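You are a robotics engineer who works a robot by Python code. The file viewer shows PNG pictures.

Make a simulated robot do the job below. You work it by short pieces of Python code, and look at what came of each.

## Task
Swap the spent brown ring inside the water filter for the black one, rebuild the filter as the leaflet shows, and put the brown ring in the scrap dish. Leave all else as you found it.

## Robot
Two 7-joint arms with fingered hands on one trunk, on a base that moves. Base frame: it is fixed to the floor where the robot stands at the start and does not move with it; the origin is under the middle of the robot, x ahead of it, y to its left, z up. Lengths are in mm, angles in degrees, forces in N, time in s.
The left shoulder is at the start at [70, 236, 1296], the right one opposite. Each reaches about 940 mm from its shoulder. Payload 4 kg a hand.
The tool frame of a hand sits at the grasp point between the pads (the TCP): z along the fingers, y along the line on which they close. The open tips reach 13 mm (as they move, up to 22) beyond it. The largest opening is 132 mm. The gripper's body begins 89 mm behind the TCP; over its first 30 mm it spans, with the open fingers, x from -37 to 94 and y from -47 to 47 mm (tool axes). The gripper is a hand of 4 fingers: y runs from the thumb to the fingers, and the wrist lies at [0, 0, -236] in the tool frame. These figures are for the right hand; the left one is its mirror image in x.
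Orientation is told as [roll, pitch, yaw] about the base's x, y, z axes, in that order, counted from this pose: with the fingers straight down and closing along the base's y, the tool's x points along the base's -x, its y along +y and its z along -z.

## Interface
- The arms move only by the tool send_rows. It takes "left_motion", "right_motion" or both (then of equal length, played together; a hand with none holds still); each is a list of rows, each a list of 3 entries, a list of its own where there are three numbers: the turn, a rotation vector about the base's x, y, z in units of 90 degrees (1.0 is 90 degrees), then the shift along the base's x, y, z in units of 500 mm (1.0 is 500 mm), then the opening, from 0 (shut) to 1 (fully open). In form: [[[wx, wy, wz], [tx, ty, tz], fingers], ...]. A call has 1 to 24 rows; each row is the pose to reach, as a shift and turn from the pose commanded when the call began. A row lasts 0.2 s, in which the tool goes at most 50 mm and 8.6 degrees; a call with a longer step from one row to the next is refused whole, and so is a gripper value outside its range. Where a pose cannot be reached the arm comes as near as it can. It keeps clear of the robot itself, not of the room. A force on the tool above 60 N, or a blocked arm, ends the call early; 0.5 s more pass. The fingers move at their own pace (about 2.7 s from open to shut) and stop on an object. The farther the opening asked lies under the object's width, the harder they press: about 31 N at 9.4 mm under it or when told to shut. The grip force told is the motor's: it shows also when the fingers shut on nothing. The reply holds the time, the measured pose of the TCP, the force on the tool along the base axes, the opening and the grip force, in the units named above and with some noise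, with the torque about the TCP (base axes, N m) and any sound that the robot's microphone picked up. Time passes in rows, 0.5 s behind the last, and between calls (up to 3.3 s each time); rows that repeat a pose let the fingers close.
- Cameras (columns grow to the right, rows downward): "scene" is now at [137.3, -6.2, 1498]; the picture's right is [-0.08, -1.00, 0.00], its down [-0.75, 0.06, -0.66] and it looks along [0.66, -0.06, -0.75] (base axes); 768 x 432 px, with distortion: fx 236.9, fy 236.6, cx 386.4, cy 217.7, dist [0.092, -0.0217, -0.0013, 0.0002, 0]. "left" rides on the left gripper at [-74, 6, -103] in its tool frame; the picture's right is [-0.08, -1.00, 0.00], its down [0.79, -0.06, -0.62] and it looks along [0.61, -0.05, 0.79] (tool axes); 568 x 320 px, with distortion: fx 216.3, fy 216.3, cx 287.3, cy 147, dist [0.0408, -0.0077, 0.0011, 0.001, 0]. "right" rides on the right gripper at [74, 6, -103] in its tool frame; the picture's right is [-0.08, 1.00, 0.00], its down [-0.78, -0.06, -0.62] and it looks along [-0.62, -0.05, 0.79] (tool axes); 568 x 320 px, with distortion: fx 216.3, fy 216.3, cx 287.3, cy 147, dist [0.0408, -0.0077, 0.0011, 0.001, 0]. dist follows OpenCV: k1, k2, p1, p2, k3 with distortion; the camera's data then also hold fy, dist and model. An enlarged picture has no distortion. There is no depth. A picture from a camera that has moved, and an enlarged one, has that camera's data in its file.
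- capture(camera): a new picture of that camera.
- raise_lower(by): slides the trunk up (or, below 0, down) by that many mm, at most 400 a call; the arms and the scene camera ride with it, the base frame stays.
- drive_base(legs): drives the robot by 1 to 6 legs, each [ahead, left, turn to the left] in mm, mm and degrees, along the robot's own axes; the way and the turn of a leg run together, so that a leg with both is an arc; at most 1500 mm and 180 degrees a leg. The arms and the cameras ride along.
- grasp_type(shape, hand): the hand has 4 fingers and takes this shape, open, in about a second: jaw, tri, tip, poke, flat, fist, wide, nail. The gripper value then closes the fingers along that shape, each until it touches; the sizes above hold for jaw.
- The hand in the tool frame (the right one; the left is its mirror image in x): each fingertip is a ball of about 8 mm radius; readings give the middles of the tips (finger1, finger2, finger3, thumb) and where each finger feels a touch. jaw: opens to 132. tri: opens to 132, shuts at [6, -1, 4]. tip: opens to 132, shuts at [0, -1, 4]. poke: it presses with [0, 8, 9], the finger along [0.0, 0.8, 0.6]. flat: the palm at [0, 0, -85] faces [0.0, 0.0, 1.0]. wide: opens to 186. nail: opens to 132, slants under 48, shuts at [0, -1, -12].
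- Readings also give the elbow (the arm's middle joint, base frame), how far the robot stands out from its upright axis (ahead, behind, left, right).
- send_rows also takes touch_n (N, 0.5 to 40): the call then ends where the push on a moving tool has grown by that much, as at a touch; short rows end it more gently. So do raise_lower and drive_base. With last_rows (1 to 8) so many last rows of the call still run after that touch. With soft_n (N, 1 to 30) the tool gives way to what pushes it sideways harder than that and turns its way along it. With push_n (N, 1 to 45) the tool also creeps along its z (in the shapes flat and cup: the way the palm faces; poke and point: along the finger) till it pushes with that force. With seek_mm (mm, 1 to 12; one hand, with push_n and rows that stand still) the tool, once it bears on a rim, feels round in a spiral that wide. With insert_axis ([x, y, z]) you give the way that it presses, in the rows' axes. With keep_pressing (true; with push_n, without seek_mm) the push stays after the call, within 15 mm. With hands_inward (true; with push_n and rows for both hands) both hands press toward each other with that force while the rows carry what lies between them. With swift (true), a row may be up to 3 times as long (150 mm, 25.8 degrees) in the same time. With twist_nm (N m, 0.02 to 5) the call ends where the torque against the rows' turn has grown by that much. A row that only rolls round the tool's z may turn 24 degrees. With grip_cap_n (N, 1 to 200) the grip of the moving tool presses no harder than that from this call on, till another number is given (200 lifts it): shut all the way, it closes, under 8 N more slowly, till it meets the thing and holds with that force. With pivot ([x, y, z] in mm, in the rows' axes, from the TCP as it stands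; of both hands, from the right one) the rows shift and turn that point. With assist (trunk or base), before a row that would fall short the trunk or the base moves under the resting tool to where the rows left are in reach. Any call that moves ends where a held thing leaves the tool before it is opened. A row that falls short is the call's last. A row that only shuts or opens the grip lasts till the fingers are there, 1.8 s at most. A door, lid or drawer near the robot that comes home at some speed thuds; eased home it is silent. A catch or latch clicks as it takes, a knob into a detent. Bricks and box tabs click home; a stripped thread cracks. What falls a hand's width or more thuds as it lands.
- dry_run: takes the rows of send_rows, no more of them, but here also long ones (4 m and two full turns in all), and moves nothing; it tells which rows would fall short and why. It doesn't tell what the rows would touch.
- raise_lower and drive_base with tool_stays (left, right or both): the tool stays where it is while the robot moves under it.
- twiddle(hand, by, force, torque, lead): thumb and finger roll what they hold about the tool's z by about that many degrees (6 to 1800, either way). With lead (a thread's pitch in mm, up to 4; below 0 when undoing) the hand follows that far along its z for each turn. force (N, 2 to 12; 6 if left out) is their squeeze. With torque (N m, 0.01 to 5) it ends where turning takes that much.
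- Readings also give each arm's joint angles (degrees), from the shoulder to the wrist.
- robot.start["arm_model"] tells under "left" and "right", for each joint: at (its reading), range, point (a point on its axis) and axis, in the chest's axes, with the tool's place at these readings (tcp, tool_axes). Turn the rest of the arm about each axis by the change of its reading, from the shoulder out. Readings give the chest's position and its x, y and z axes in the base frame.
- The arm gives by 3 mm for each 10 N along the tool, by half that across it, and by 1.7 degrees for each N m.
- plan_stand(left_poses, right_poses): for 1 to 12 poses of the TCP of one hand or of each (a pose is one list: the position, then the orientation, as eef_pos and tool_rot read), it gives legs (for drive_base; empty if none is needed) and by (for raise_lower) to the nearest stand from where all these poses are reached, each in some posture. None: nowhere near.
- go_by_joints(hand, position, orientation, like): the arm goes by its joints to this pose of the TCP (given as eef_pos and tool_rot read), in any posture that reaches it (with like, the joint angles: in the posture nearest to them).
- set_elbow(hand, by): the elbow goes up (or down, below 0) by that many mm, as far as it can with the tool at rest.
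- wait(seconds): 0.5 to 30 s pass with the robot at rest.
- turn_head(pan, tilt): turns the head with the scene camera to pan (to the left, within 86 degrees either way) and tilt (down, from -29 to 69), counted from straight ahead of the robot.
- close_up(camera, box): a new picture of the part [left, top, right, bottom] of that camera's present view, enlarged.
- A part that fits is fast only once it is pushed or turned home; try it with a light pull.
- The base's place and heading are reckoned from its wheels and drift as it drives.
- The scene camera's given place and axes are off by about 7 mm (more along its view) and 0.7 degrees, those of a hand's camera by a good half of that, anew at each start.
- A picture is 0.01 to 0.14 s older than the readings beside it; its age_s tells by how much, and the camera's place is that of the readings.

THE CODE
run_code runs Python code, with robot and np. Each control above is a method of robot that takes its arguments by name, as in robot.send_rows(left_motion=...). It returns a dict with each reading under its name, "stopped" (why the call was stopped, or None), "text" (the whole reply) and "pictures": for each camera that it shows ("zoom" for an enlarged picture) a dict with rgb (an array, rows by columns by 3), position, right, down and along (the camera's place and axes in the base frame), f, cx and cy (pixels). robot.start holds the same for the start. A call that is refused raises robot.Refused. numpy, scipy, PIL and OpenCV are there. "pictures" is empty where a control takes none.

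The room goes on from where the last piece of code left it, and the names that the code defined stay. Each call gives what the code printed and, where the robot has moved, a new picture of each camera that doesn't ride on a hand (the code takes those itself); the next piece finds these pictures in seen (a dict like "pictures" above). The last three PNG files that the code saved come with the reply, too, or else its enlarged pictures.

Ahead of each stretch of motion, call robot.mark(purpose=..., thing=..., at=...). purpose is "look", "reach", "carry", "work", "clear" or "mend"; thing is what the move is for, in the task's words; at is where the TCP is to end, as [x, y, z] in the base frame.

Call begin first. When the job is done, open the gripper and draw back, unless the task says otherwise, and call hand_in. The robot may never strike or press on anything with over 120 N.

Request:
begin()

```text
The code runs in /workdir/runs/start0.
clock: 0.0
left_eef_pos: [388.1, 291.6, 1227.2]
left_tool_rot: [0.0, 0.1, 0.0]
left_ft_force: [-0.7, -0.6, -0.2]
left_torque: [0.01, -0.01, 0.0]
left_gripper_width: 131.7
left_grip_force: 0.0
left_shape: jaw
left_fingertips: [[-22.2, 73.7, 4.8], [-0.1, 74.7, 4.9], [23.0, 73.0, 4.8], [-0.4, -76.0, 4.2]]
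left_joint angles: [-3.6, 141.9, 26.4, 126.7, -62.9, 49.3, -115.9]
left_elbow: [118.2, 437.9, 1576.1]
right_eef_pos: [393.5, -117.3, 1141.7]
right_tool_rot: [0.0, 0.1, 0.1]
right_ft_force: [-0.2, -0.3, 0.6]
right_torque: [-0.02, 0.02, 0.04]
right_gripper_width: 131.6
right_grip_force: 0.1
right_shape: jaw
right_fingertips: [[22.9, 73.8, 4.4], [-0.6, 74.4, 4.7], [-22.7, 73.9, 4.5], [0.0, -75.8, 4.3]]
right_joint angles: [122.7, 33.6, -95.1, 127.4, -83.6, 29.4, 94.3]
right_elbow: [330.5, -401.9, 1458.2]
trunk travel left (down, up): [-775.0, 165.0]
robot x, y, heading: [1.8, 0.1, 0.1]
stands out: [488.0, 288.0, 520.0, 467.0]
chest position: [3.6, 0.5, 1295.8]
chest axes: [[1.0, 0.0, -0.0026], [0.0, 1.0, -0.0005], [0.0026, 0.0005, 1.0]]
head pan, tilt: [-4.8, 48.6]
at 0 s; pictures: scene
```

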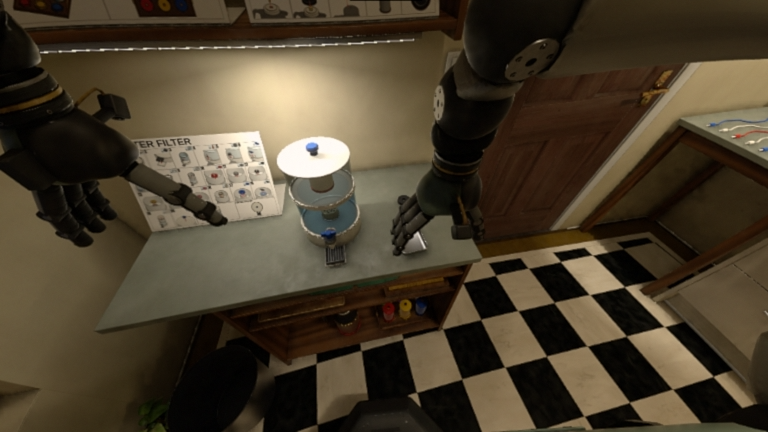

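```python
from PIL import Image
import numpy as np
print(robot.start.keys())
def save(p,name):
    Image.fromarray(np.asarray(p['rgb']).astype(np.uint8)).save(name)
r=robot.close_up(camera='scene',box=[120,120,300,240]); p=r['pictures']['zoom']; save(p,'a.png'); print({k:v for k,v in p.items() if k!='rgb'},p['rgb'].shape)
r=robot.close_up(camera='scene',box=[255,125,415,275]); p=r['pictures']['zoom']; save(p,'b.png')
r=robot.close_up(camera='scene',box=[360,180,490,280]); p=r['pictures']['zoom']; save(p,'c.png')
print(r['text'])
```

```text
dict_keys(['stopped', 'text', 'clock', 'left_eef_pos', 'left_tool_rot', 'left_ft_force', 'left_torque', 'left_gripper_width', 'left_grip_force', 'left_shape', 'left_fingertips', 'left_joint angles', 'left_elbow', 'right_eef_pos', 'right_tool_rot', 'right_ft_force', 'right_torque', 'right_gripper_width', 'right_grip_force', 'right_shape', 'right_fingertips', 'right_joint angles', 'right_elbow', 'trunk travel left (down, up)', 'robot x, y, heading', 'stands out', 'chest position', 'chest axes', 'head pan, tilt', 'pictures', 'arm_model'])
{'position': array([ 137.3,   -6.2, 1498. ]), 'right': array([-8.300e-02, -9.965e-01,  7.000e-04]), 'down': array([-0.7488,  0.0619, -0.6599]), 'along': array([ 0.6575, -0.0553, -0.7514]), 'f': 878.3, 'cx': 999.7, 'cy': 353.1, 'age_s': 0.038} (435, 768, 3)
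4.37 times; it has an f, cx and cy of its own
at 0 s; pictures: a.png, b.png, c.png
```

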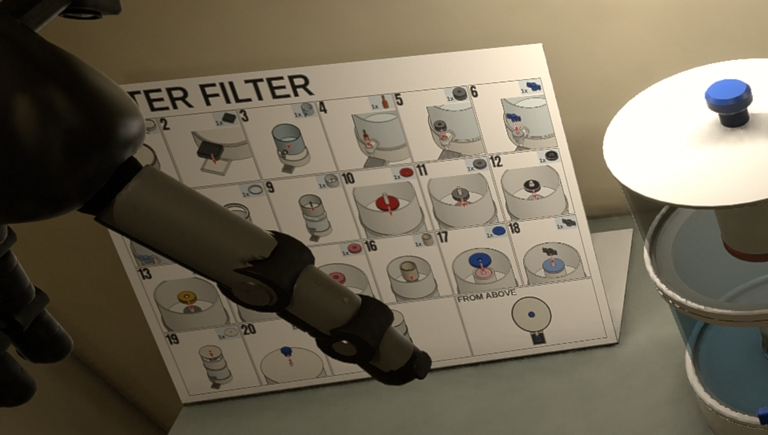

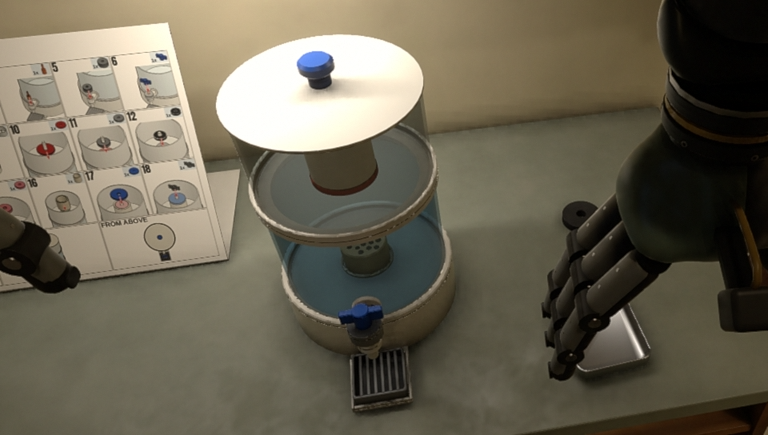

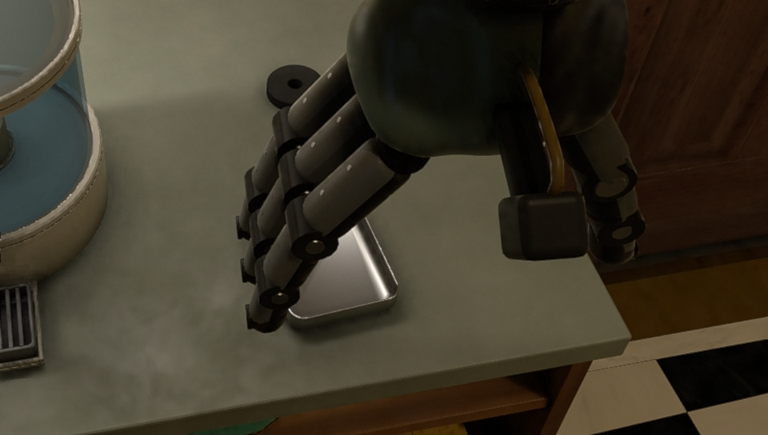

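```python
rl=robot.capture(camera='left'); pl=rl['pictures']['left']; save(pl,'a.png'); print({k:v for k,v in pl.items() if k!='rgb'})
rr=robot.capture(camera='right'); pr=rr['pictures']['right']; save(pr,'b.png'); print({k:v for k,v in pr.items() if k!='rgb'})
r=robot.close_up(camera='scene',box=[185,135,285,225]); p=r['pictures']['zoom']; save(p,'c.png')
print({k:v for k,v in robot.start['pictures']['scene'].items() if k!='rgb'})
print(robot.start['arm_model'])
```

```text
{'position': array([ 462.7,  297.7, 1330.6]), 'right': array([ 7.970e-02, -9.968e-01,  6.000e-04]), 'down': array([-0.7843, -0.0624,  0.6174]), 'along': array([-0.6154, -0.0497, -0.7867]), 'f': 216.3, 'cx': 287.3, 'cy': 147.0, 'fy': 216.3, 'dist': array([ 0.0408, -0.0077,  0.0011,  0.001 ,  0.    ]), 'model': 'radial', 'age_s': 0.027}
{'position': array([ 319.5, -111.5, 1245.2]), 'right': array([7.660e-02, 9.971e-01, 6.000e-04]), 'down': array([ 0.7854, -0.0606,  0.616 ]), 'along': array([ 0.6142, -0.0467, -0.7878]), 'f': 216.3, 'cx': 287.3, 'cy': 147.0, 'fy': 216.3, 'dist': array([ 0.0408, -0.0077,  0.0011,  0.001 ,  0.    ]), 'model': 'radial', 'age_s': 0.029}
{'position': array([ 137.3,   -6.2, 1498. ]), 'right': array([-8.300e-02, -9.965e-01,  7.000e-04]), 'down': array([-0.7488,  0.0619, -0.6599]), 'along': array([ 0.6575, -0.0553, -0.7514]), 'f': 236.9, 'cx': 386.4, 'cy': 217.7, 'fy': 236.6, 'dist': array([ 0.092 , -0.0217, -0.0013,  0.0002,  0.    ]), 'model': 'radial', 'age_s': 0.038}
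{'left': {'at': [-3.63, 141.94, 26.42, 126.73, -62.87, 49.34, -115.9], 'range': [[-66.0, 170.0], [-23.0, 147.0], [-147.0, 147.0], [2.0, 144.0], [-84.0, 84.0], [-115.0, 115.0], [-172.0, 172.0]], 'point': [[66.6, 161.6, 0.5], [66.6, 234.9, 0.6], [71.6, 299.1, 82.5], [111.8, 437.9, 280.5], [326.5, 264.9, 221.9], [380.3, 290.9, 171.0], [380.5, 291.0, 116.0]], 'axis': [[0.0, -1.0, -0.0005], [0.9982, 0.0, -0.0607], [-0.0478, -0.6161, -0.7862], [0.4106, 0.7054, -0.5778], [-0.5829, -0.2842, -0.7612], [-0.4367, 0.8996, -0.0014], [-0.0043, -0.0005, 1.0]], 'slides': [False, False, False, False, False, False, False], 'tcp': [381.3, 291.1, -65.3], 'tool_axes': [[-1.0, 0.0, -0.0043], [0.0, 1.0, 0.0005], [0.0043, 0.0005, -1.0]]}, 'right': {'at': [122.67, 33.56, -95.07, 127.41, -83.63, 29.43, 94.3], 'range': [[-66.0, 170.0], [-23.0, 147.0], [-147.0, 147.0], [2.0, 144.0], [-84.0, 84.0], [-115.0, 115.0], [-172.0, 172.0]], 'point': [[66.6, -162.9, 0.4], [66.6, -236.1, 0.3], [139.6, -293.7, 47.4], [325.9, -402.1, 164.2], [347.5, -121.3, 152.9], [386.3, -118.3, 84.7], [386.5, -118.3, 29.7]], 'axis': [[0.0, -1.0, -0.0005], [0.542, 0.0004, -0.8404], [0.7003, -0.553, 0.4514], [-0.4989, 0.0732, 0.8636], [0.8665, 0.065, 0.495], [-0.0751, 0.9972, 0.0006], [0.0042, 0.0009, -1.0]], 'slides': [False, False, False, False, False, False, False], 'tcp': [387.3, -118.1, -151.7], 'tool_axes': [[-1.0, -0.0001, -0.0042], [-0.0001, 1.0, 0.0009], [0.0042, 0.0009, -1.0]]}}
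at 0 s; pictures: a.png, b.png, c.png
```

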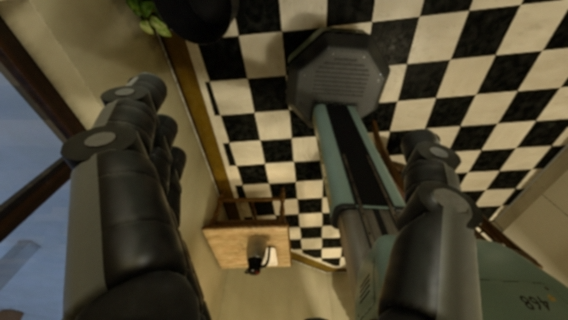

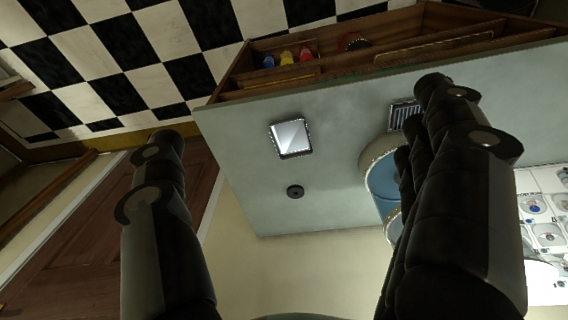

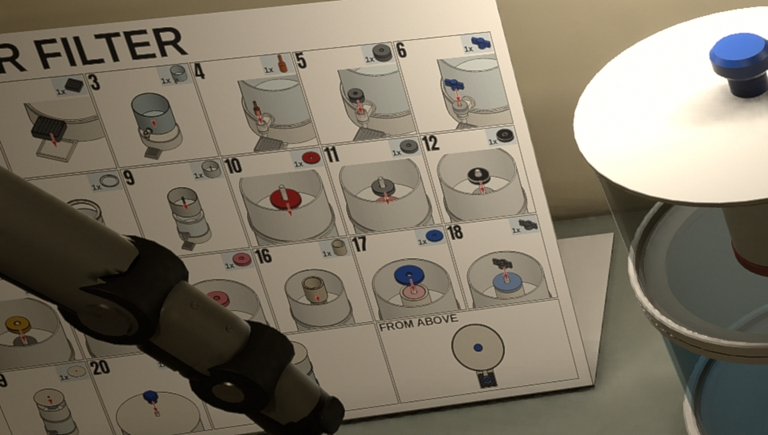

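```python
import cv2
def zoom(cam,box,name=None):
    r=robot.close_up(camera=cam,box=box); p=r['pictures']['zoom']
    if name: save(p,name)
    return p
def ray(p,u,v):
    f=p['f']; fy=p.get('fy',f)
    if 'dist' in p:
        K=np.array([[f,0,p['cx']],[0,fy,p['cy']],[0,0,1]])
        q=cv2.undistortPointsIter(np.array([[[u,v]]],float),K,np.array(p['dist'],float),None,None,(3,100,1e-9))[0,0]
    else:
        q=np.array([(u-p['cx'])/f,(v-p['cy'])/fy])
    d=np.array(p['along'])+q[0]*np.array(p['right'])+q[1]*np.array(p['down'])
    return np.array(p['position'],float),d/np.linalg.norm(d)
def atz(p,u,v,z):
    o,d=ray(p,u,v); return o+d*(z-o[2])/d[2]
def tri(*obs):
    A=np.zeros((3,3));b=np.zeros(3);R=[]
    for p,u,v in obs:
        o,d=ray(p,u,v);M=np.eye(3)-np.outer(d,d);A+=M;b+=M@o;R.append((o,M))
    x=np.linalg.solve(A,b)
    return x,[round(float(np.linalg.norm(M@(x-o))),1) for o,M in R]
def proj(p,X):
    X=np.atleast_2d(np.array(X,float))-np.array(p['position'])
    c=np.stack([X@np.array(p['right']),X@np.array(p['down']),X@np.array(p['along'])],1)
    f=p['f']; fy=p.get('fy',f)
    K=np.array([[f,0,p['cx']],[0,fy,p['cy']],[0,0,1]])
    uv,_=cv2.projectPoints(c,np.zeros(3),np.zeros(3),K,np.array(p.get('dist',np.zeros(5)),float))
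    return uv[:,0,:]
np.set_printoptions(precision=1,suppress=True,linewidth=150)
z1=zoom('scene',[210,160,280,205],'a.png')
z2=zoom('scene',[135,175,225,235],'b.png')
z3=zoom('right',[190,90,450,250],'c.png')
```

```text
at 0 s; pictures: a.png, b.png, c.png
```

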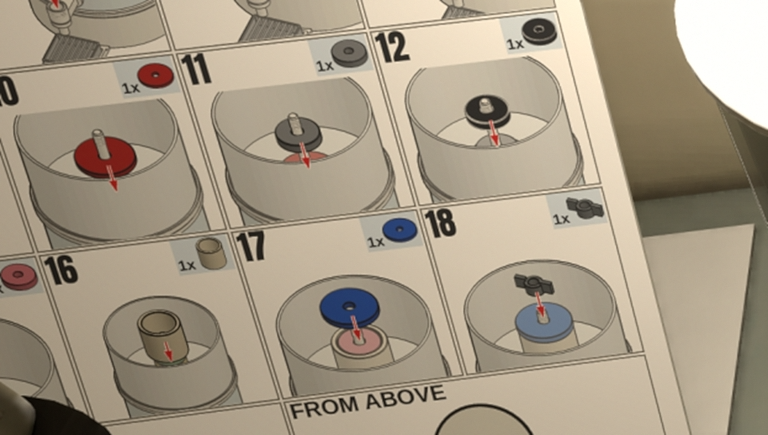

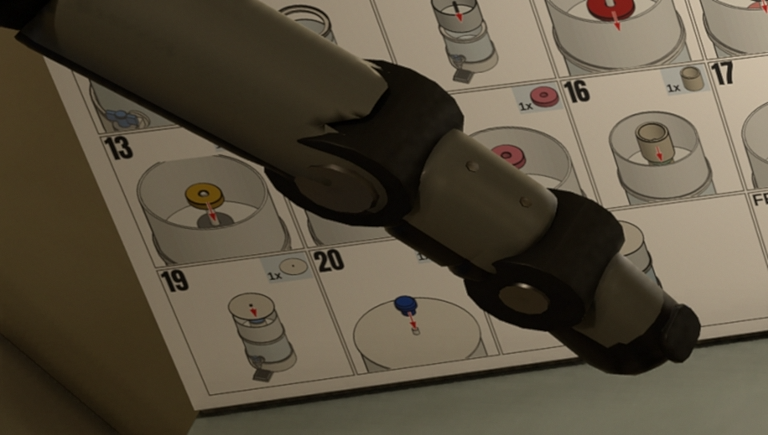

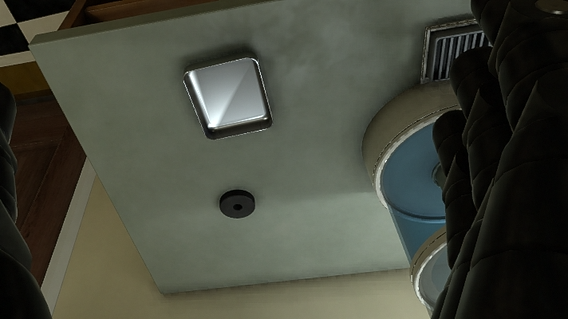

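```python
z4=zoom('scene',[270,130,365,205],'a.png')
z5=zoom('scene',[150,205,215,235],'b.png')
z6=zoom('scene',[385,185,430,215],'c.png')
for z in (z1,z3,z4,z6): print({k:v for k,v in z.items() if k!='rgb'})
```

```text
{'position': array([ 137.3,   -6.2, 1498. ]), 'right': array([-0.1, -1. ,  0. ]), 'down': array([-0.7,  0.1, -0.7]), 'along': array([ 0.7, -0.1, -0.8]), 'f': 2322.7, 'cx': 1724.6, 'cy': 553.5, 'age_s': 0.038}
{'position': array([ 319.5, -111.5, 1245.2]), 'right': array([0.1, 1. , 0. ]), 'down': array([ 0.8, -0.1,  0.6]), 'along': array([ 0.6, -0. , -0.8]), 'f': 434.9, 'cx': 221.0, 'cy': 114.1, 'age_s': 0.029}
{'position': array([ 137.3,   -6.2, 1498. ]), 'right': array([-0.1, -1. ,  0. ]), 'down': array([-0.7,  0.1, -0.7]), 'along': array([ 0.7, -0.1, -0.8]), 'f': 1389.4, 'cx': 780.4, 'cy': 507.7, 'age_s': 0.038}
{'position': array([ 137.3,   -6.2, 1498. ]), 'right': array([-0.1, -1. ,  0. ]), 'down': array([-0.7,  0.1, -0.7]), 'along': array([ 0.7, -0.1, -0.8]), 'f': 3440.2, 'cx': 78.6, 'cy': 474.5, 'age_s': 0.038}
at 0 s; pictures: a.png, b.png, c.png
```

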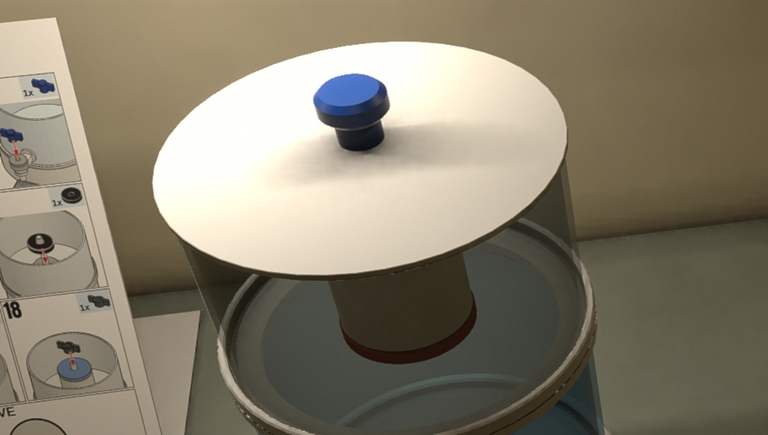

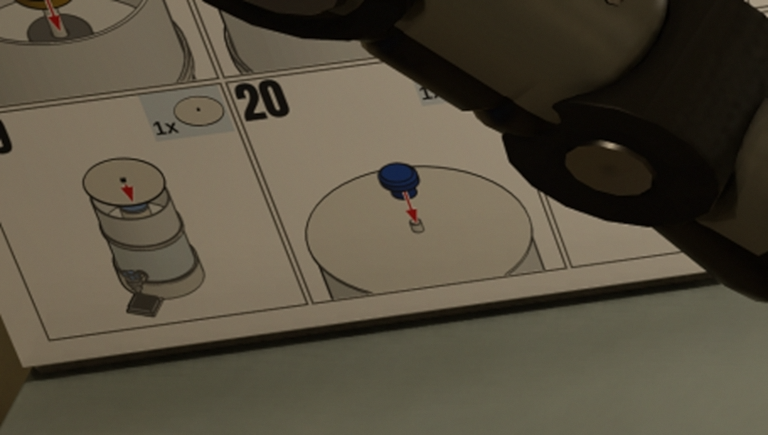

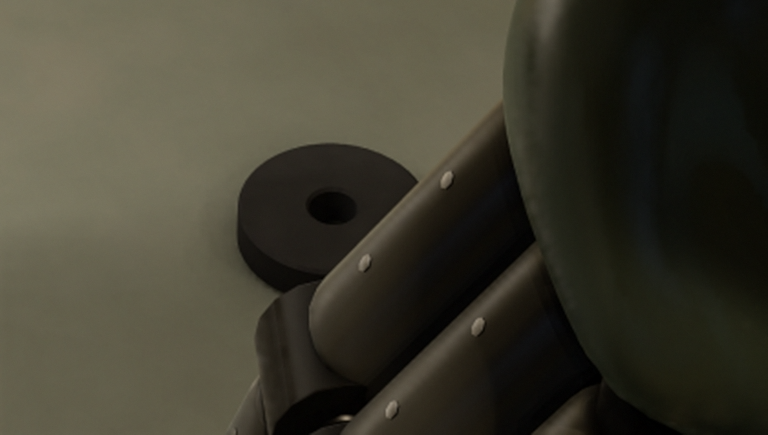

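```python
z7=zoom('right',[255,110,335,205],'a.png')
z8=zoom('right',[345,90,455,260],'b.png')
z9=zoom('scene',[385,225,445,265],'c.png')
for z in (z7,z8,z9): print({k:v for k,v in z.items() if k!='rgb'},z['rgb'].shape)
print(tri((z6,331,205),(z3,237.5,207)))
```

```text
{'position': array([ 319.5, -111.5, 1245.2]), 'right': array([0.1, 1. , 0. ]), 'down': array([ 0.8, -0.1,  0.6]), 'along': array([ 0.6, -0. , -0.8]), 'f': 728.3, 'cx': 258.2, 'cy': 124.4, 'age_s': 0.029} (319, 568, 3)
{'position': array([ 319.5, -111.5, 1245.2]), 'right': array([0.1, 1. , 0. ]), 'down': array([ 0.8, -0.1,  0.6]), 'along': array([ 0.6, -0. , -0.8]), 'f': 410.7, 'cx': 74.4, 'cy': 107.7, 'age_s': 0.029} (319, 568, 3)
{'position': array([ 137.3,   -6.2, 1498. ]), 'right': array([-0.1, -1. ,  0. ]), 'down': array([-0.7,  0.1, -0.7]), 'along': array([ 0.7, -0.1, -0.8]), 'f': 2581.8, 'cx': 74.1, 'cy': -79.9, 'age_s': 0.038} (435, 768, 3)
(array([ 778.7, -125.5,  863.6]), [2.2, 2.2])
at 0 s; pictures: a.png, b.png, c.png
```

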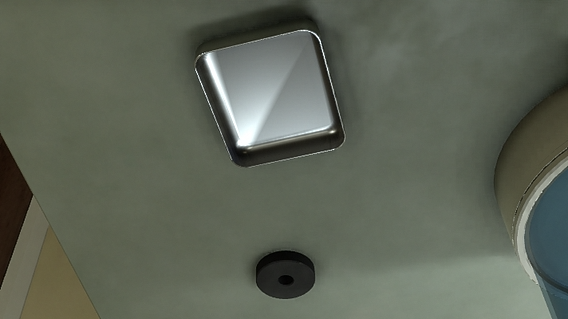

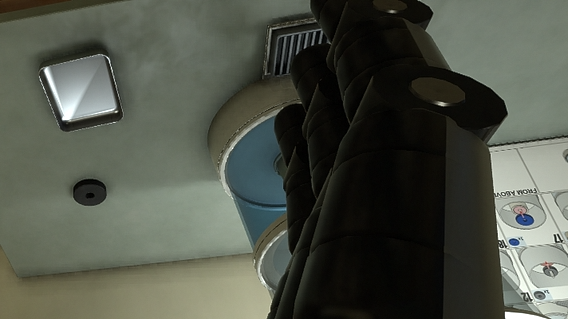

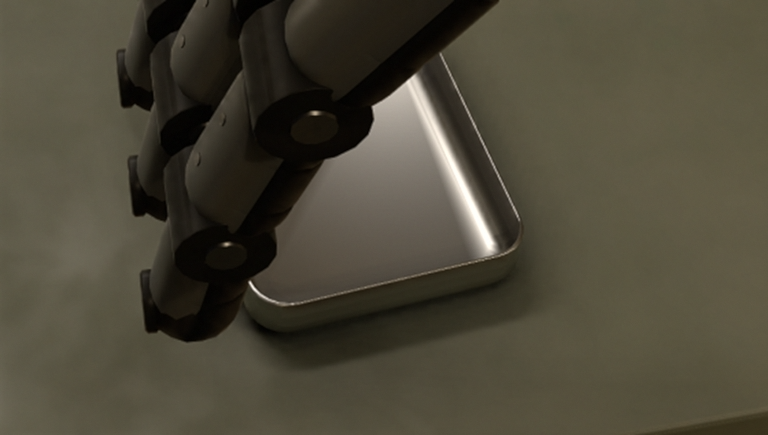

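```python
ps=robot.start['pictures']['scene']
zc=zoom('scene',[360,180,490,280])
zb=zoom('scene',[255,125,415,275])
print('ring',tri((z6,331,205),(z7,286.5,280.5)))
print('corner',tri((zc,632,340),(z3,30,46)))
print('dish near-right',tri((z9,516,247),(z7,199,57)))
print('dish near-left',tri((z9,260,298),(z7,316,34)))
print('drip tray',tri((zb,412,398),(z3,426,29)))
for z in (850,860,870):
  print(z,'ring',atz(z6,331,205,z+10),'corner',atz(zc,632,340,z), 'left front',atz(ps,96,330,z),'tray',atz(zb,381,378,z+10), 'back',atz(zb,530,122,z),atz(zb,240,160,z))
  print('  leaflet',atz(ps,150,231,z),atz(ps,283,213,z),atz(ps,286,184,z))
```

```text
ring (array([ 775.3, -124.9,  867. ]), [2.1, 2.1])
corner (array([ 681.4, -488.7,  549.7]), [3.4, 3.4])
dish near-right (array([ 531.4, -161.1,  904.4]), [3.5, 3.5])
dish near-left (array([547.4, -94.4, 862.3]), [3.2, 3.2])
drip tray (array([549.9,  91.3, 820.8]), [1.5, 1.5])
850 ring [ 784.8 -127.7  860. ] corner [ 510.6 -338.4  850. ] left front [400.3 675.8 850. ] tray [551.9 119.2 860. ] back [998.4 -78.4 850. ] [943.8 344.1 850. ]
  leaflet [709.1 720.2 850. ] [757.8 319.6 850. ] [920.2 339.  850. ]
860 ring [ 774.7 -125.8  870. ] corner [ 504.8 -333.2  860. ] left front [396.3 665.3 860. ] tray [545.4 117.2 870. ] back [985.1 -77.3 860. ] [931.4 338.7 860. ]
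  leaflet [700.3 709.  860. ] [748.2 314.6 860. ] [908.1 333.7 860. ]
870 ring [ 764.5 -123.9  880. ] corner [ 499.1 -328.1  870. ] left front [392.2 654.8 870. ] tray [538.9 115.2 880. ] back [971.8 -76.2 870. ] [918.9 333.3 870. ]
  leaflet [691.4 697.8 870. ] [738.7 309.6 870. ] [896.1 328.3 870. ]
at 0 s; pictures: 017_zoom.png, 018_zoom.png
```

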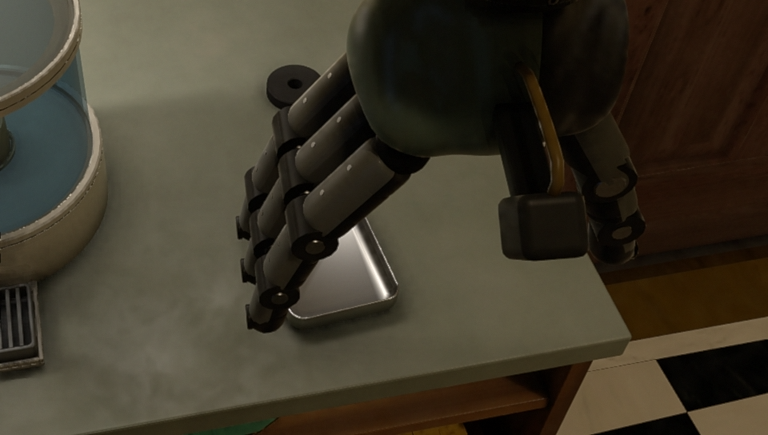

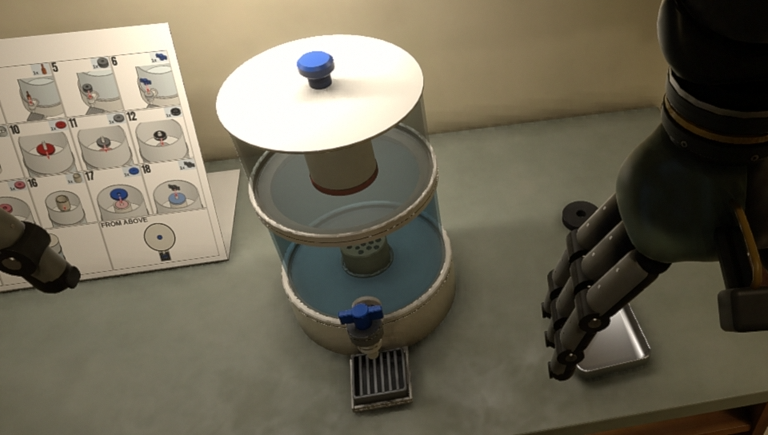

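```python
from scipy.optimize import least_squares
def fitcirc(p,pts,z):
    P=np.array([atz(p,u,v,z)[:2] for u,v in pts])
    A=np.c_[2*P,np.ones(len(P))]; s=np.linalg.lstsq(A,(P**2).sum(1),rcond=None)[0]
    c=s[:2]; r=np.sqrt(s[2]+c@c)
    return c,r,np.abs(np.linalg.norm(P-c,axis=1)-r).max()
def overlay(p,circles=(),points=(),name='a.png',scale=1):
    im=np.ascontiguousarray(np.asarray(p['rgb']).astype(np.uint8))
    if scale!=1: im=cv2.resize(im,None,fx=scale,fy=scale,interpolation=cv2.INTER_CUBIC)
    t=np.linspace(0,2*np.pi,73)
    for c in circles:
        X=np.c_[c[0]+c[3]*np.cos(t),c[1]+c[3]*np.sin(t),np.full_like(t,c[2])]
        uv=(proj(p,X)+0.5)*scale-0.5
        for a in uv: cv2.circle(im,(int(round(a[0])),int(round(a[1]))),1,(0,255,0),-1)
    for q in points:
        a=(proj(p,q)[0]+0.5)*scale-0.5; cv2.drawMarker(im,(int(round(a[0])),int(round(a[1]))),(255,0,255),cv2.MARKER_CROSS,9,1)
    Image.fromarray(im).save(name)
lidpts=[(153,183),(567,133),(400,41),(330,275),(200,115),(500,228),(520,70),(200,245)]
for z in (1100,1130,1160,1190): print(z,fitcirc(z4,lidpts,z))
zd=zoom('scene',[285,200,375,275],'a.png')
ze=zoom('scene',[0,0,520,110],'b.png')
for z in (0,200,300,400): print('base front',z,atz(ps,385,400,z))
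```

```text
1100 (array([737.6, 148.3]), np.float64(98.06332720126234), np.float64(3.4837708409339996))
1130 (array([692.4, 136.6]), np.float64(90.67161912076031), np.float64(3.221175048952418))
1160 (array([647.1, 125. ]), np.float64(83.27991104026648), np.float64(2.9585792569949234))
1190 (array([601.9, 113.3]), np.float64(75.8882029597633), np.float64(2.6959834650484424))
base front 0 [262.7 -10.7   0. ]
base front 200 [245.9 -10.1 200. ]
base front 300 [237.6  -9.8 300. ]
base front 400 [229.2  -9.5 400. ]
at 0 s; pictures: a.png, b.png
```

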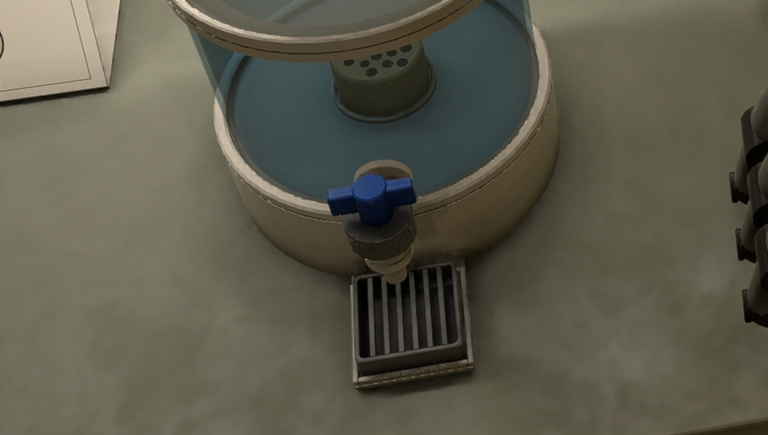

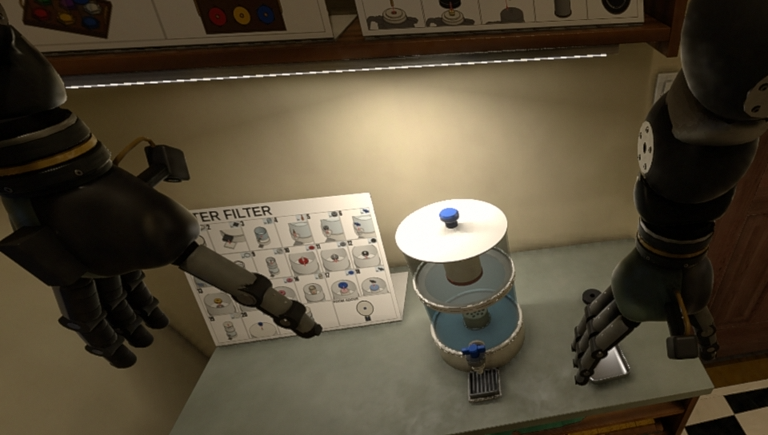

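```python
basepts=[(245,215),(275,250),(330,273),(500,243),(540,200),(559,150)]
for z in (850,860,870): print(z,fitcirc(zd,basepts,z))
rimpts=[(214,115),(225,160),(260,197),(310,217),(450,207),(500,180),(540,125),(552,80),(540,35)]
for z in (890,900,910,920): print(z,fitcirc(zd,rimpts,z))
for x in (750,800,850,900):
    o,d=ray(ze,400,47); print('shelf front low edge',o+d*(x-o[0])/d[0])
o,d=ray(ze,400,67); print('led',[o+d*(x-o[0])/d[0] for x in (800,900,960)])
```

```text
850 (array([684.3, 135.1]), np.float64(97.35495565997252), np.float64(1.3862773429863466))
860 (array([675.9, 132.9]), np.float64(95.8525643689274), np.float64(1.3648841741159146))
870 (array([667.4, 130.8]), np.float64(94.35017307787878), np.float64(1.343491005242882))
890 (array([695.1, 137.6]), np.float64(98.51898789067955), np.float64(1.8086172783613392))
900 (array([685.9, 135.3]), np.float64(96.89860980037432), np.float64(1.7788702836517416))
910 (array([676.7, 132.9]), np.float64(95.27823171006455), np.float64(1.749123288944702))
920 (array([667.6, 130.5]), np.float64(93.6578536197615), np.float64(1.7193762942326885))
shelf front low edge [ 750.   159.2 1369.2]
shelf front low edge [ 800.   172.7 1358.7]
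shelf front low edge [ 850.   186.2 1348.2]
shelf front low edge [ 900.   199.7 1337.7]
led [array([ 800. ,  180.4, 1334.8]), array([ 900. ,  208.5, 1310.2]), array([ 960. ,  225.4, 1295.4])]
at 0 s; pictures: none, as the robot has not moved
```

```python
from scipy.spatial.transform import Rotation as Rot
R0=np.diag([-1.,1,-1])
def Rm(rpy): return Rot.from_euler('xyz',rpy,degrees=True).as_matrix()@R0
def rpy(R): return Rot.from_matrix(R@R0.T).as_euler('xyz',degrees=True)
S={'last':robot.start}
def fk(hand,q):
    m=robot.start['arm_model'][hand]; T=np.eye(4); pts=[]
    for i in range(7):
        a=np.array(m['axis'][i]);a/=np.linalg.norm(a); p=np.array(m['point'][i])
        pts.append((T@np.r_[p,1])[:3])
        Rj=Rot.from_rotvec(a*np.radians(q[i]-m['at'][i])).as_matrix()
        Tj=np.eye(4);Tj[:3,:3]=Rj;Tj[:3,3]=p-Rj@p; T=T@Tj
    return (T@np.r_[m['tcp'],1])[:3],T[:3,:3]@np.array(m['tool_axes']).T,np.array(pts)
def ik_margin(hand,pos,rp,chest,q0=None,n=6):
    m=robot.start['arm_model'][hand]; rg=np.array(m['range']); mid=rg.mean(1); half=(rg[:,1]-rg[:,0])/2
    Rt=Rm(rp); pt=np.array(pos)-np.array(chest)
    def res(q):
        p,R,_=fk(hand,q)
        return np.r_[(p-pt),300*Rot.from_matrix(R@Rt.T).as_rotvec(),2*((q-mid)/half)**4]
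    q=np.clip(np.array(m['at'] if q0 is None else q0),rg[:,0]+1,rg[:,1]-1)
    s=least_squares(res,q,bounds=(rg[:,0],rg[:,1]))
    p,R,pts=fk(hand,s.x)
    return s.x,np.linalg.norm(s.fun[:6]),np.minimum(s.x-rg[:,0],rg[:,1]-s.x).min(),pts[3]+chest
for ch in ([163,60,1296],[163,60,1380],[163,130,1380]):
  print('chest',ch)
  for hand,pos,rp in [('right',[676,133,1050],[0,0,0]),('right',[676,133,1230],[0,0,0]),('right',[676,133,1110],[0,0,90]),('right',[676,133,1110],[0,0,-60]),('right',[775,-125,865],[0,0,0]),('right',[560,-250,865],[0,0,0]),('left',[676,133,1170],[0,0,0]),('left',[676,133,1230],[0,0,-90]),('left',[676,133,1230],[0,0,0]),('left',[560,420,900],[0,0,0]),('left',[560,420,900],[0,0,-90])]:
    q,e,mg,el=ik_margin(hand,pos,rp,np.array(ch))
    print(hand,pos,rp,q,round(e,1),round(mg),el)
```

```text
chest [163, 60, 1296]
right [676, 133, 1050] [0, 0, 0] [ 117.9   -5.5 -117.4   83.   -63.3   31.3   89.1] 0.0 18 [ 539.2 -115.1 1444.9]
right [676, 133, 1230] [0, 0, 0] [ 140.4   -9.3 -122.8   75.   -63.1   58.5   83.6] 0.0 14 [ 457.8  -93.9 1546.9]
right [676, 133, 1110] [0, 0, 90] [ 125.8   -5.8 -118.    82.4  -62.9   39.5   -1.1] 0.0 17 [ 515.7 -113.2 1485.6]
right [676, 133, 1110] [0, 0, -60] [ 123.8   -5.2 -115.3   81.5  -66.8   37.6  146.8] 0.0 17 [ 521.8 -116.2 1477.1]
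right [775, -125, 865] [0, 0, 0] [  91.1   21.8 -117.    70.1  -65.2    9.8   50.2] 0.0 19 [ 562.7 -279.2 1289.1]
right [560, -250, 865] [0, 0, 0] [  90.8   61.8 -115.3  120.1  -68.3  -11.6   55.9] 0.0 16 [ 418.9 -468.8 1286. ]
left [676, 133, 1170] [0, 0, 0] [ -61.7  147.    84.3  107.2  -84.    24.4 -103.9] 57.4 0 [ 502.1  457.8 1440.8]
left [676, 133, 1230] [0, 0, -90] [ -41.2  147.    71.   118.   -66.8   32.4 -172. ] 100.3 0 [ 439.2  459.1 1521.8]
left [676, 133, 1230] [0, 0, 0] [ -53.3  147.    82.4  105.5  -84.    31.4 -105.2] 66.2 0 [ 478.9  457.9 1478. ]
left [560, 420, 900] [0, 0, 0] [ -50.9  128.    17.1  122.5  -44.8    0.6 -124.6] 0.0 15 [ 419.7  563.  1413.2]
left [560, 420, 900] [0, 0, -90] [ -58.6  147.    26.5  136.9  -53.2  -16.7 -172. ] 116.9 0 [ 499.   472.3 1429.1]
chest [163, 60, 1380]
right [676, 133, 1050] [0, 0, 0] [ 106.1   -5.7 -117.    80.4  -64.2   20.6   86.9] 0.0 17 [ 562.6 -113.6 1462.8]
right [676, 133, 1230] [0, 0, 0] [ 130.2   -6.4 -118.7   81.1  -63.    44.7   87.9] 0.0 17 [ 500.  -110.3 1590.6]
right [676, 133, 1110] [0, 0, 90] [ 114.7   -5.5 -117.3   82.7  -63.4   28.2   -1.1] 0.0 17 [ 546.9 -114.9 1511.4]
right [676, 133, 1110] [0, 0, -60] [ 112.6   -4.8 -114.5   81.8  -67.    26.1  147. ] 0.0 17 [ 551.6 -118.6 1501.4]
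right [775, -125, 865] [0, 0, 0] [  78.3   18.8 -110.4   57.6  -63.8    3.1   41.6] 0.0 20 [ 558.8 -260.  1301.7]
right [560, -250, 865] [0, 0, 0] [  70.7   59.4 -105.   109.9  -63.   -19.5   47.1] 0.0 21 [ 418.9 -459.4 1306. ]
left [676, 133, 1170] [0, 0, 0] [ -66.   147.    77.   110.1  -75.9   17.8 -101.7] 53.8 0 [ 513.5  458.4 1500.1]
left [676, 133, 1230] [0, 0, -90] [ -54.2  147.    75.   120.3  -71.    21.2 -172. ] 89.7 0 [ 483.5  458.6 1554.8]
left [676, 133, 1230] [0, 0, 0] [ -65.2  147.    85.1  107.6  -84.    21.4 -103.6] 54.9 0 [ 510.2  457.8 1508.4]
left [560, 420, 900] [0, 0, 0] [ -66.   134.8   15.2  114.7  -31.3   -4.2 -124.7] 0.0 0 [ 470.8  535.4 1455.6]
left [560, 420, 900] [0, 0, -90] [ -66.   147.    23.8  132.3  -48.4  -22.1 -172. ] 131.2 0 [ 513.5  473.4 1476.4]
chest [163, 130, 1380]
right [676, 133, 1050] [0, 0, 0] [ 107.7    5.  -118.3   90.9  -63.1   17.4   85.6] 0.0 21 [ 565.8 -109.  1473. ]
right [676, 133, 1230] [0, 0, 0] [ 131.5    4.3 -119.6   91.3  -63.2   41.    85.8] 0.0 21 [ 500.1 -104.8 1600.5]
right [676, 133, 1110] [0, 0, 90] [ 116.2    5.2 -118.6   93.   -62.6   24.8   -2.8] 0.0 21 [ 548.6 -109.9 1521.3]
right [676, 133, 1110] [0, 0, -60] [ 114.3    6.  -116.    92.4  -65.7   23.3  145.9] 0.0 18 [ 552.5 -114.1 1511.9]
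right [775, -125, 865] [0, 0, 0] [  77.9   26.3 -109.3   58.6  -63.4    3.2   34.9] 0.0 21 [ 545.  -233.3 1303.1]
right [560, -250, 865] [0, 0, 0] [ 66.4  67.8 -99.4 106.1 -61.9 -16.7  34.8] 0.0 22 [ 374.3 -416.  1311.9]
left [676, 133, 1170] [0, 0, 0] [-66.  147.   77.7 113.4 -69.3  16.6 -96.4] 98.5 0 [ 513.4  528.3 1500.5]
left [676, 133, 1230] [0, 0, -90] [ -59.9  147.    81.4  119.2  -70.5   19.4 -172. ] 112.6 0 [ 498.1  528.  1532. ]
left [676, 133, 1230] [0, 0, 0] [-66.  147.   86.3 111.2 -77.4  20.2 -97.6] 98.4 0 [ 511.8  527.7 1504.9]
left [560, 420, 900] [0, 0, 0] [ -66.   147.    15.1  119.2  -26.2   -5.9 -111.8] 10.1 0 [ 511.9  547.2 1474. ]
left [560, 420, 900] [0, 0, -90] [ -66.   147.    29.4  133.2  -48.2  -18.5 -172. ] 109.1 0 [ 514.3  541.1 1478.3]
at 0 s; pictures: none, as the robot has not moved
```

```python
for ch in ([163,20,1296],[163,50,1296],[130,30,1340]):
  print('chest',ch)
  for hand,pos,rp in [('right',[676,133,1050],[0,0,0]),('right',[676,133,1230],[0,0,0]),('right',[775,-125,865],[0,0,0]),
     ('left',[676,133,1165],[0,0,0]),('left',[676,133,1165],[0,-15,90]),('left',[676,133,1165],[0,-25,90]),('left',[676,133,1165],[0,-20,45]),('left',[676,133,1165],[0,-20,0]),('left',[570,400,890],[0,-15,90]),('left',[570,400,890],[0,-20,45])]:
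    q,e,mg,el=ik_margin(hand,pos,rp,np.array(ch))
    print(hand,pos,rp,q,round(e,1),round(mg),el,Rm(rp)[:,2].round(2))
q,e,mg,el=ik_margin('left',[676,133,1165],[0,0,0],np.array([163,50,1296]),q0=[130,-6,118,81,63,45,-88]);print(q,e,mg,el)
q,e,mg,el=ik_margin('left',[388,291,1227],[0,0,0],np.array([3,0,1296]),q0=[130,30,100,120,63,45,-88]);print(q,e,mg,el)
```

```text
chest [163, 20, 1296]
right [676, 133, 1050] [0, 0, 0] [ 116.9  -12.  -117.1   75.4  -64.2   33.7   88.8] 0.0 11 [ 533.4 -116.3 1435.6] [ 0.  0. -1.]
right [676, 133, 1230] [0, 0, 0] [ 140.3  -16.3 -124.9   67.9  -60.7   62.9   85.4] 0.1 7 [ 451.   -94.1 1536.7] [ 0.  0. -1.]
right [775, -125, 865] [0, 0, 0] [  91.    16.8 -117.2   68.4  -65.1   10.6   53.6] 0.0 19 [ 570.4 -290.  1288.6] [ 0.  0. -1.]
left [676, 133, 1165] [0, 0, 0] [ -58.6  147.    78.9  105.5  -84.    26.2 -107.5] 34.8 0 [ 495.3  418.2 1452.6] [ 0.  0. -1.]
left [676, 133, 1165] [0, -15, 90] [-53.6 147.   73.5 112.1 -84.   23.7 -14.8] 89.9 0 [ 482.1  418.8 1472.7] [ 0.   0.3 -1. ]
left [676, 133, 1165] [0, -25, 90] [-50.6 147.   70.1 115.9 -84.   21.9 -14. ] 128.1 0 [ 473.5  419.2 1484. ] [ 0.   0.4 -0.9]
left [676, 133, 1165] [0, -20, 45] [-53.5 147.   76.3 118.5 -84.   12.8 -53.4] 67.2 0 [ 481.1  418.4 1474.5] [ 0.2  0.2 -0.9]
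left [676, 133, 1165] [0, -20, 0] [-58.8 147.   83.4 118.3 -84.    8.  -94.7] 7.6 0 [ 494.9  417.9 1453.8] [ 0.3  0.  -0.9]
left [570, 400, 890] [0, -15, 90] [-60.7 136.9  25.5 120.5 -56.3  -7.3 -24.4] 0.0 5 [ 472.6  482.2 1401. ] [ 0.   0.3 -1. ]
left [570, 400, 890] [0, -20, 45] [-57.8 131.3  19.9 130.  -49.6 -27.5 -68.6] 0.0 8 [ 445.7  508.9 1398.5] [ 0.2  0.2 -0.9]
chest [163, 50, 1296]
right [676, 133, 1050] [0, 0, 0] [ 117.7   -7.1 -117.2   81.2  -63.5   31.8   89.1] 0.0 16 [ 538.1 -115.6 1442.9] [ 0.  0. -1.]
right [676, 133, 1230] [0, 0, 0] [ 140.3  -11.  -123.2   73.3  -62.7   59.4   83.9] 0.0 12 [ 456.6  -94.1 1544.6] [ 0.  0. -1.]
right [775, -125, 865] [0, 0, 0] [  91.1   20.6 -117.1   69.8  -65.2   10.    51.1] 0.0 19 [ 564.8 -282.1 1289.1] [ 0.  0. -1.]
left [676, 133, 1165] [0, 0, 0] [ -61.5  147.    83.1  106.9  -84.    24.4 -104.7] 51.1 0 [ 501.8  447.9 1441.3] [ 0.  0. -1.]
left [676, 133, 1165] [0, -15, 90] [-55.9 147.   77.1 112.7 -84.   22.8 -12.6] 106.2 0 [ 488.2  448.3 1464. ] [ 0.   0.3 -1. ]
left [676, 133, 1165] [0, -25, 90] [-52.7 147.   73.5 116.2 -84.   21.6 -12.1] 144.4 0 [ 479.4  448.8 1476.5] [ 0.   0.4 -0.9]
left [676, 133, 1165] [0, -20, 45] [-55.8 147.   79.6 118.9 -84.   12.  -52.1] 85.4 0 [ 487.3  448.1 1465.6] [ 0.2  0.2 -0.9]
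left [676, 133, 1165] [0, -20, 0] [-61.6 147.   86.8 118.9 -84.    6.6 -93.7] 27.1 0 [ 501.3  447.7 1442.5] [ 0.3  0.  -0.9]
left [570, 400, 890] [0, -15, 90] [-63.4 140.1  29.8 121.5 -58.1  -7.1 -19.2] 0.0 3 [ 488.7  495.7 1396.9] [ 0.   0.3 -1. ]
left [570, 400, 890] [0, -20, 45] [-61.7 135.9  25.2 131.  -52.8 -27.7 -61.1] 0.0 4 [ 470.5  517.1 1394.9] [ 0.2  0.2 -0.9]
chest [130, 30, 1340]
right [676, 133, 1050] [0, 0, 0] [ 109.5  -13.  -119.2   67.   -65.7   30.4   81.6] 0.0 10 [ 514.7 -101.3 1437.6] [ 0.  0. -1.]
right [676, 133, 1230] [0, 0, 0] [ 133.1  -16.6 -126.8   64.1  -62.1   58.2   81.4] 0.1 6 [ 446.6  -82.9 1550. ] [ 0.  0. -1.]
right [775, -125, 865] [0, 0, 0] [  83.    10.9 -114.7   48.9  -65.6   11.4   41.9] 0.0 18 [ 539.  -243.9 1285.7] [ 0.  0. -1.]
left [676, 133, 1165] [0, 0, 0] [ -66.   147.    80.4  102.   -82.8   19.5 -110.3] 47.1 0 [ 480.   428.1 1461.9] [ 0.  0. -1.]
left [676, 133, 1165] [0, -15, 90] [-62.6 147.   76.  107.8 -84.   15.8 -17.7] 100.0 0 [ 473.1  428.5 1476.3] [ 0.   0.3 -1. ]
left [676, 133, 1165] [0, -25, 90] [-59.6 147.   72.2 111.3 -84.   14.  -16.7] 137.5 0 [ 466.4  428.9 1488.6] [ 0.   0.4 -0.9]
left [676, 133, 1165] [0, -20, 45] [-63.2 147.   78.4 114.  -84.    4.2 -56.9] 76.4 0 [ 474.1  428.2 1474.4] [ 0.2  0.2 -0.9]
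left [676, 133, 1165] [0, -20, 0] [-66.  147.   82.2 114.2 -81.1   0.7 -99. ] 18.1 0 [ 479.6  427.9 1462.8] [ 0.3  0.  -0.9]
left [570, 400, 890] [0, -15, 90] [-66.  147.   20.3 111.9 -45.   -4.3 -23.1] 4.4 0 [ 479.9  444.9 1435.4] [ 0.   0.3 -1. ]
left [570, 400, 890] [0, -20, 45] [-66.  141.2  18.9 120.7 -40.5 -25.7 -67.2] 0.1 0 [ 461.5  474.7 1426.8] [ 0.2  0.2 -0.9]
[135.  -23.  147.   74.3  84.   47.9 -27.8] 85.61686622416015 3.552713678800501e-15 [ 478.5  164.8 1509.1]
[170.  -23.  144.4 125.8  43.4  52.6 -88.4] 9.722192559955447 7.105427357601002e-15 [ 150.6  115.8 1614. ]
at 0 s; pictures: none, as the robot has not moved
```

```python
for ch in ([163,40,1296],):
  print('chest',ch)
  for hand,pos,rp in [('left',[676,133,1165],[0,15,90]),('left',[676,133,1165],[0,25,90]),('left',[676,133,1165],[-20,0,45]),('left',[676,133,1165],[-15,-15,0]),('left',[676,133,1165],[0,-20,-35]),('left',[676,133,1215],[0,-20,-35]),('left',[570,400,890],[0,-20,-10]),('left',[570,400,890],[0,20,120]),('left',[676,133,1165],[0,20,135])]:
    q,e,mg,el=ik_margin(hand,pos,rp,np.array(ch))
    print(hand,pos,rp,q,round(e,1),round(mg),el,Rm(rp)[:,2].round(2))
for q0 in ([130,-6,-118,81,-63,45,88],[130,-6,-118,81,-63,45,-88]):
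  q,e,mg,el=ik_margin('left',[676,133,1165],[0,0,0],np.array([163,50,1296]),q0=q0);print(q,e,mg,el)
  q,e,mg,el=ik_margin('left',[388,291,1227],[0,0,0],np.array([3,0,1296]),q0=q0);print(q,e,mg,el)
print(robot.plan_stand(left_poses=[[676,133,1170,0,0,0],[570,400,890,0,0,0]],right_poses=[[676,133,1050,0,0,0],[676,133,1230,0,0,0],[775,-125,865,0,0,0],[560,-250,865,0,0,0]])['text'])
```

```text
chest [163, 40, 1296]
left [676, 133, 1165] [0, 15, 90] [-54.  147.   69.9 103.3 -67.3  34.1 -14.7] 0.1 0 [ 484.2  439.3 1469.1] [-0.  -0.3 -1. ]
left [676, 133, 1165] [0, 25, 90] [-48.  141.6  58.2 107.6 -48.6  37.6 -10.6] 0.0 5 [ 454.9  469.4 1478.3] [-0.  -0.4 -0.9]
left [676, 133, 1165] [-20, 0, 45] [-46.2 144.1  64.1 117.2 -57.7  19.7 -50. ] 0.0 3 [ 453.6  455.6 1493.6] [ 0.2 -0.2 -0.9]
left [676, 133, 1165] [-15, -15, 0] [-45.9 143.2  63.5 117.9 -56.4  19.1 -96.8] 0.0 4 [ 450.6  460.3 1492.6] [ 0.2 -0.3 -0.9]
left [676, 133, 1165] [0, -20, -35] [ -45.9  145.7   64.9  118.3  -59.8   17.1 -128.4] 0.0 1 [ 455.9  447.  1498.6] [ 0.3 -0.2 -0.9]
left [676, 133, 1215] [0, -20, -35] [ -40.8  146.3   66.3  115.   -62.2   24.2 -129.7] 0.0 1 [ 437.9  443.4 1519.9] [ 0.3 -0.2 -0.9]
left [570, 400, 890] [0, -20, -10] [ -42.2  117.     0.9  131.   -25.9  -21.8 -147.5] 0.0 13 [ 359.   584.  1393.2] [ 0.3 -0.1 -0.9]
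left [570, 400, 890] [0, 20, 120] [-39.6 110.2   3.  120.2 -31.1   4.1 -23.5] 0.0 24 [ 330.8  600.3 1370.5] [ 0.2 -0.3 -0.9]
left [676, 133, 1165] [0, 20, 135] [-46.2 144.1  64.1 117.2 -57.7  19.7  40. ] 0.0 3 [ 453.6  455.6 1493.6] [ 0.2 -0.2 -0.9]
[ 135.8   15.8 -123.    98.9  -65.1   40.6 -100.9] 0.008323574095197689 18.877253629426193 [ 479.2  353.9 1530. ]
[ 163.8   48.5 -135.2  124.7  -81.3   44.5 -119.3] 0.04224300180553653 2.7370104970365645 [ 159.2  480.1 1527.6]
[ 135.8   15.8 -123.    98.9  -65.1   40.6 -100.9] 0.008323507483866288 18.87753668145851 [ 479.2  353.9 1530. ]
[ 163.8   48.5 -135.2  124.7  -81.3   44.5 -119.3] 0.0422427784964794 2.7363812575987225 [ 159.2  480.1 1527.6]
legs: [[150.0, 0.0, 0.0], [0.0, 0.0, 15.0]]
by: 0.0
at 0 s; pictures: scene
```

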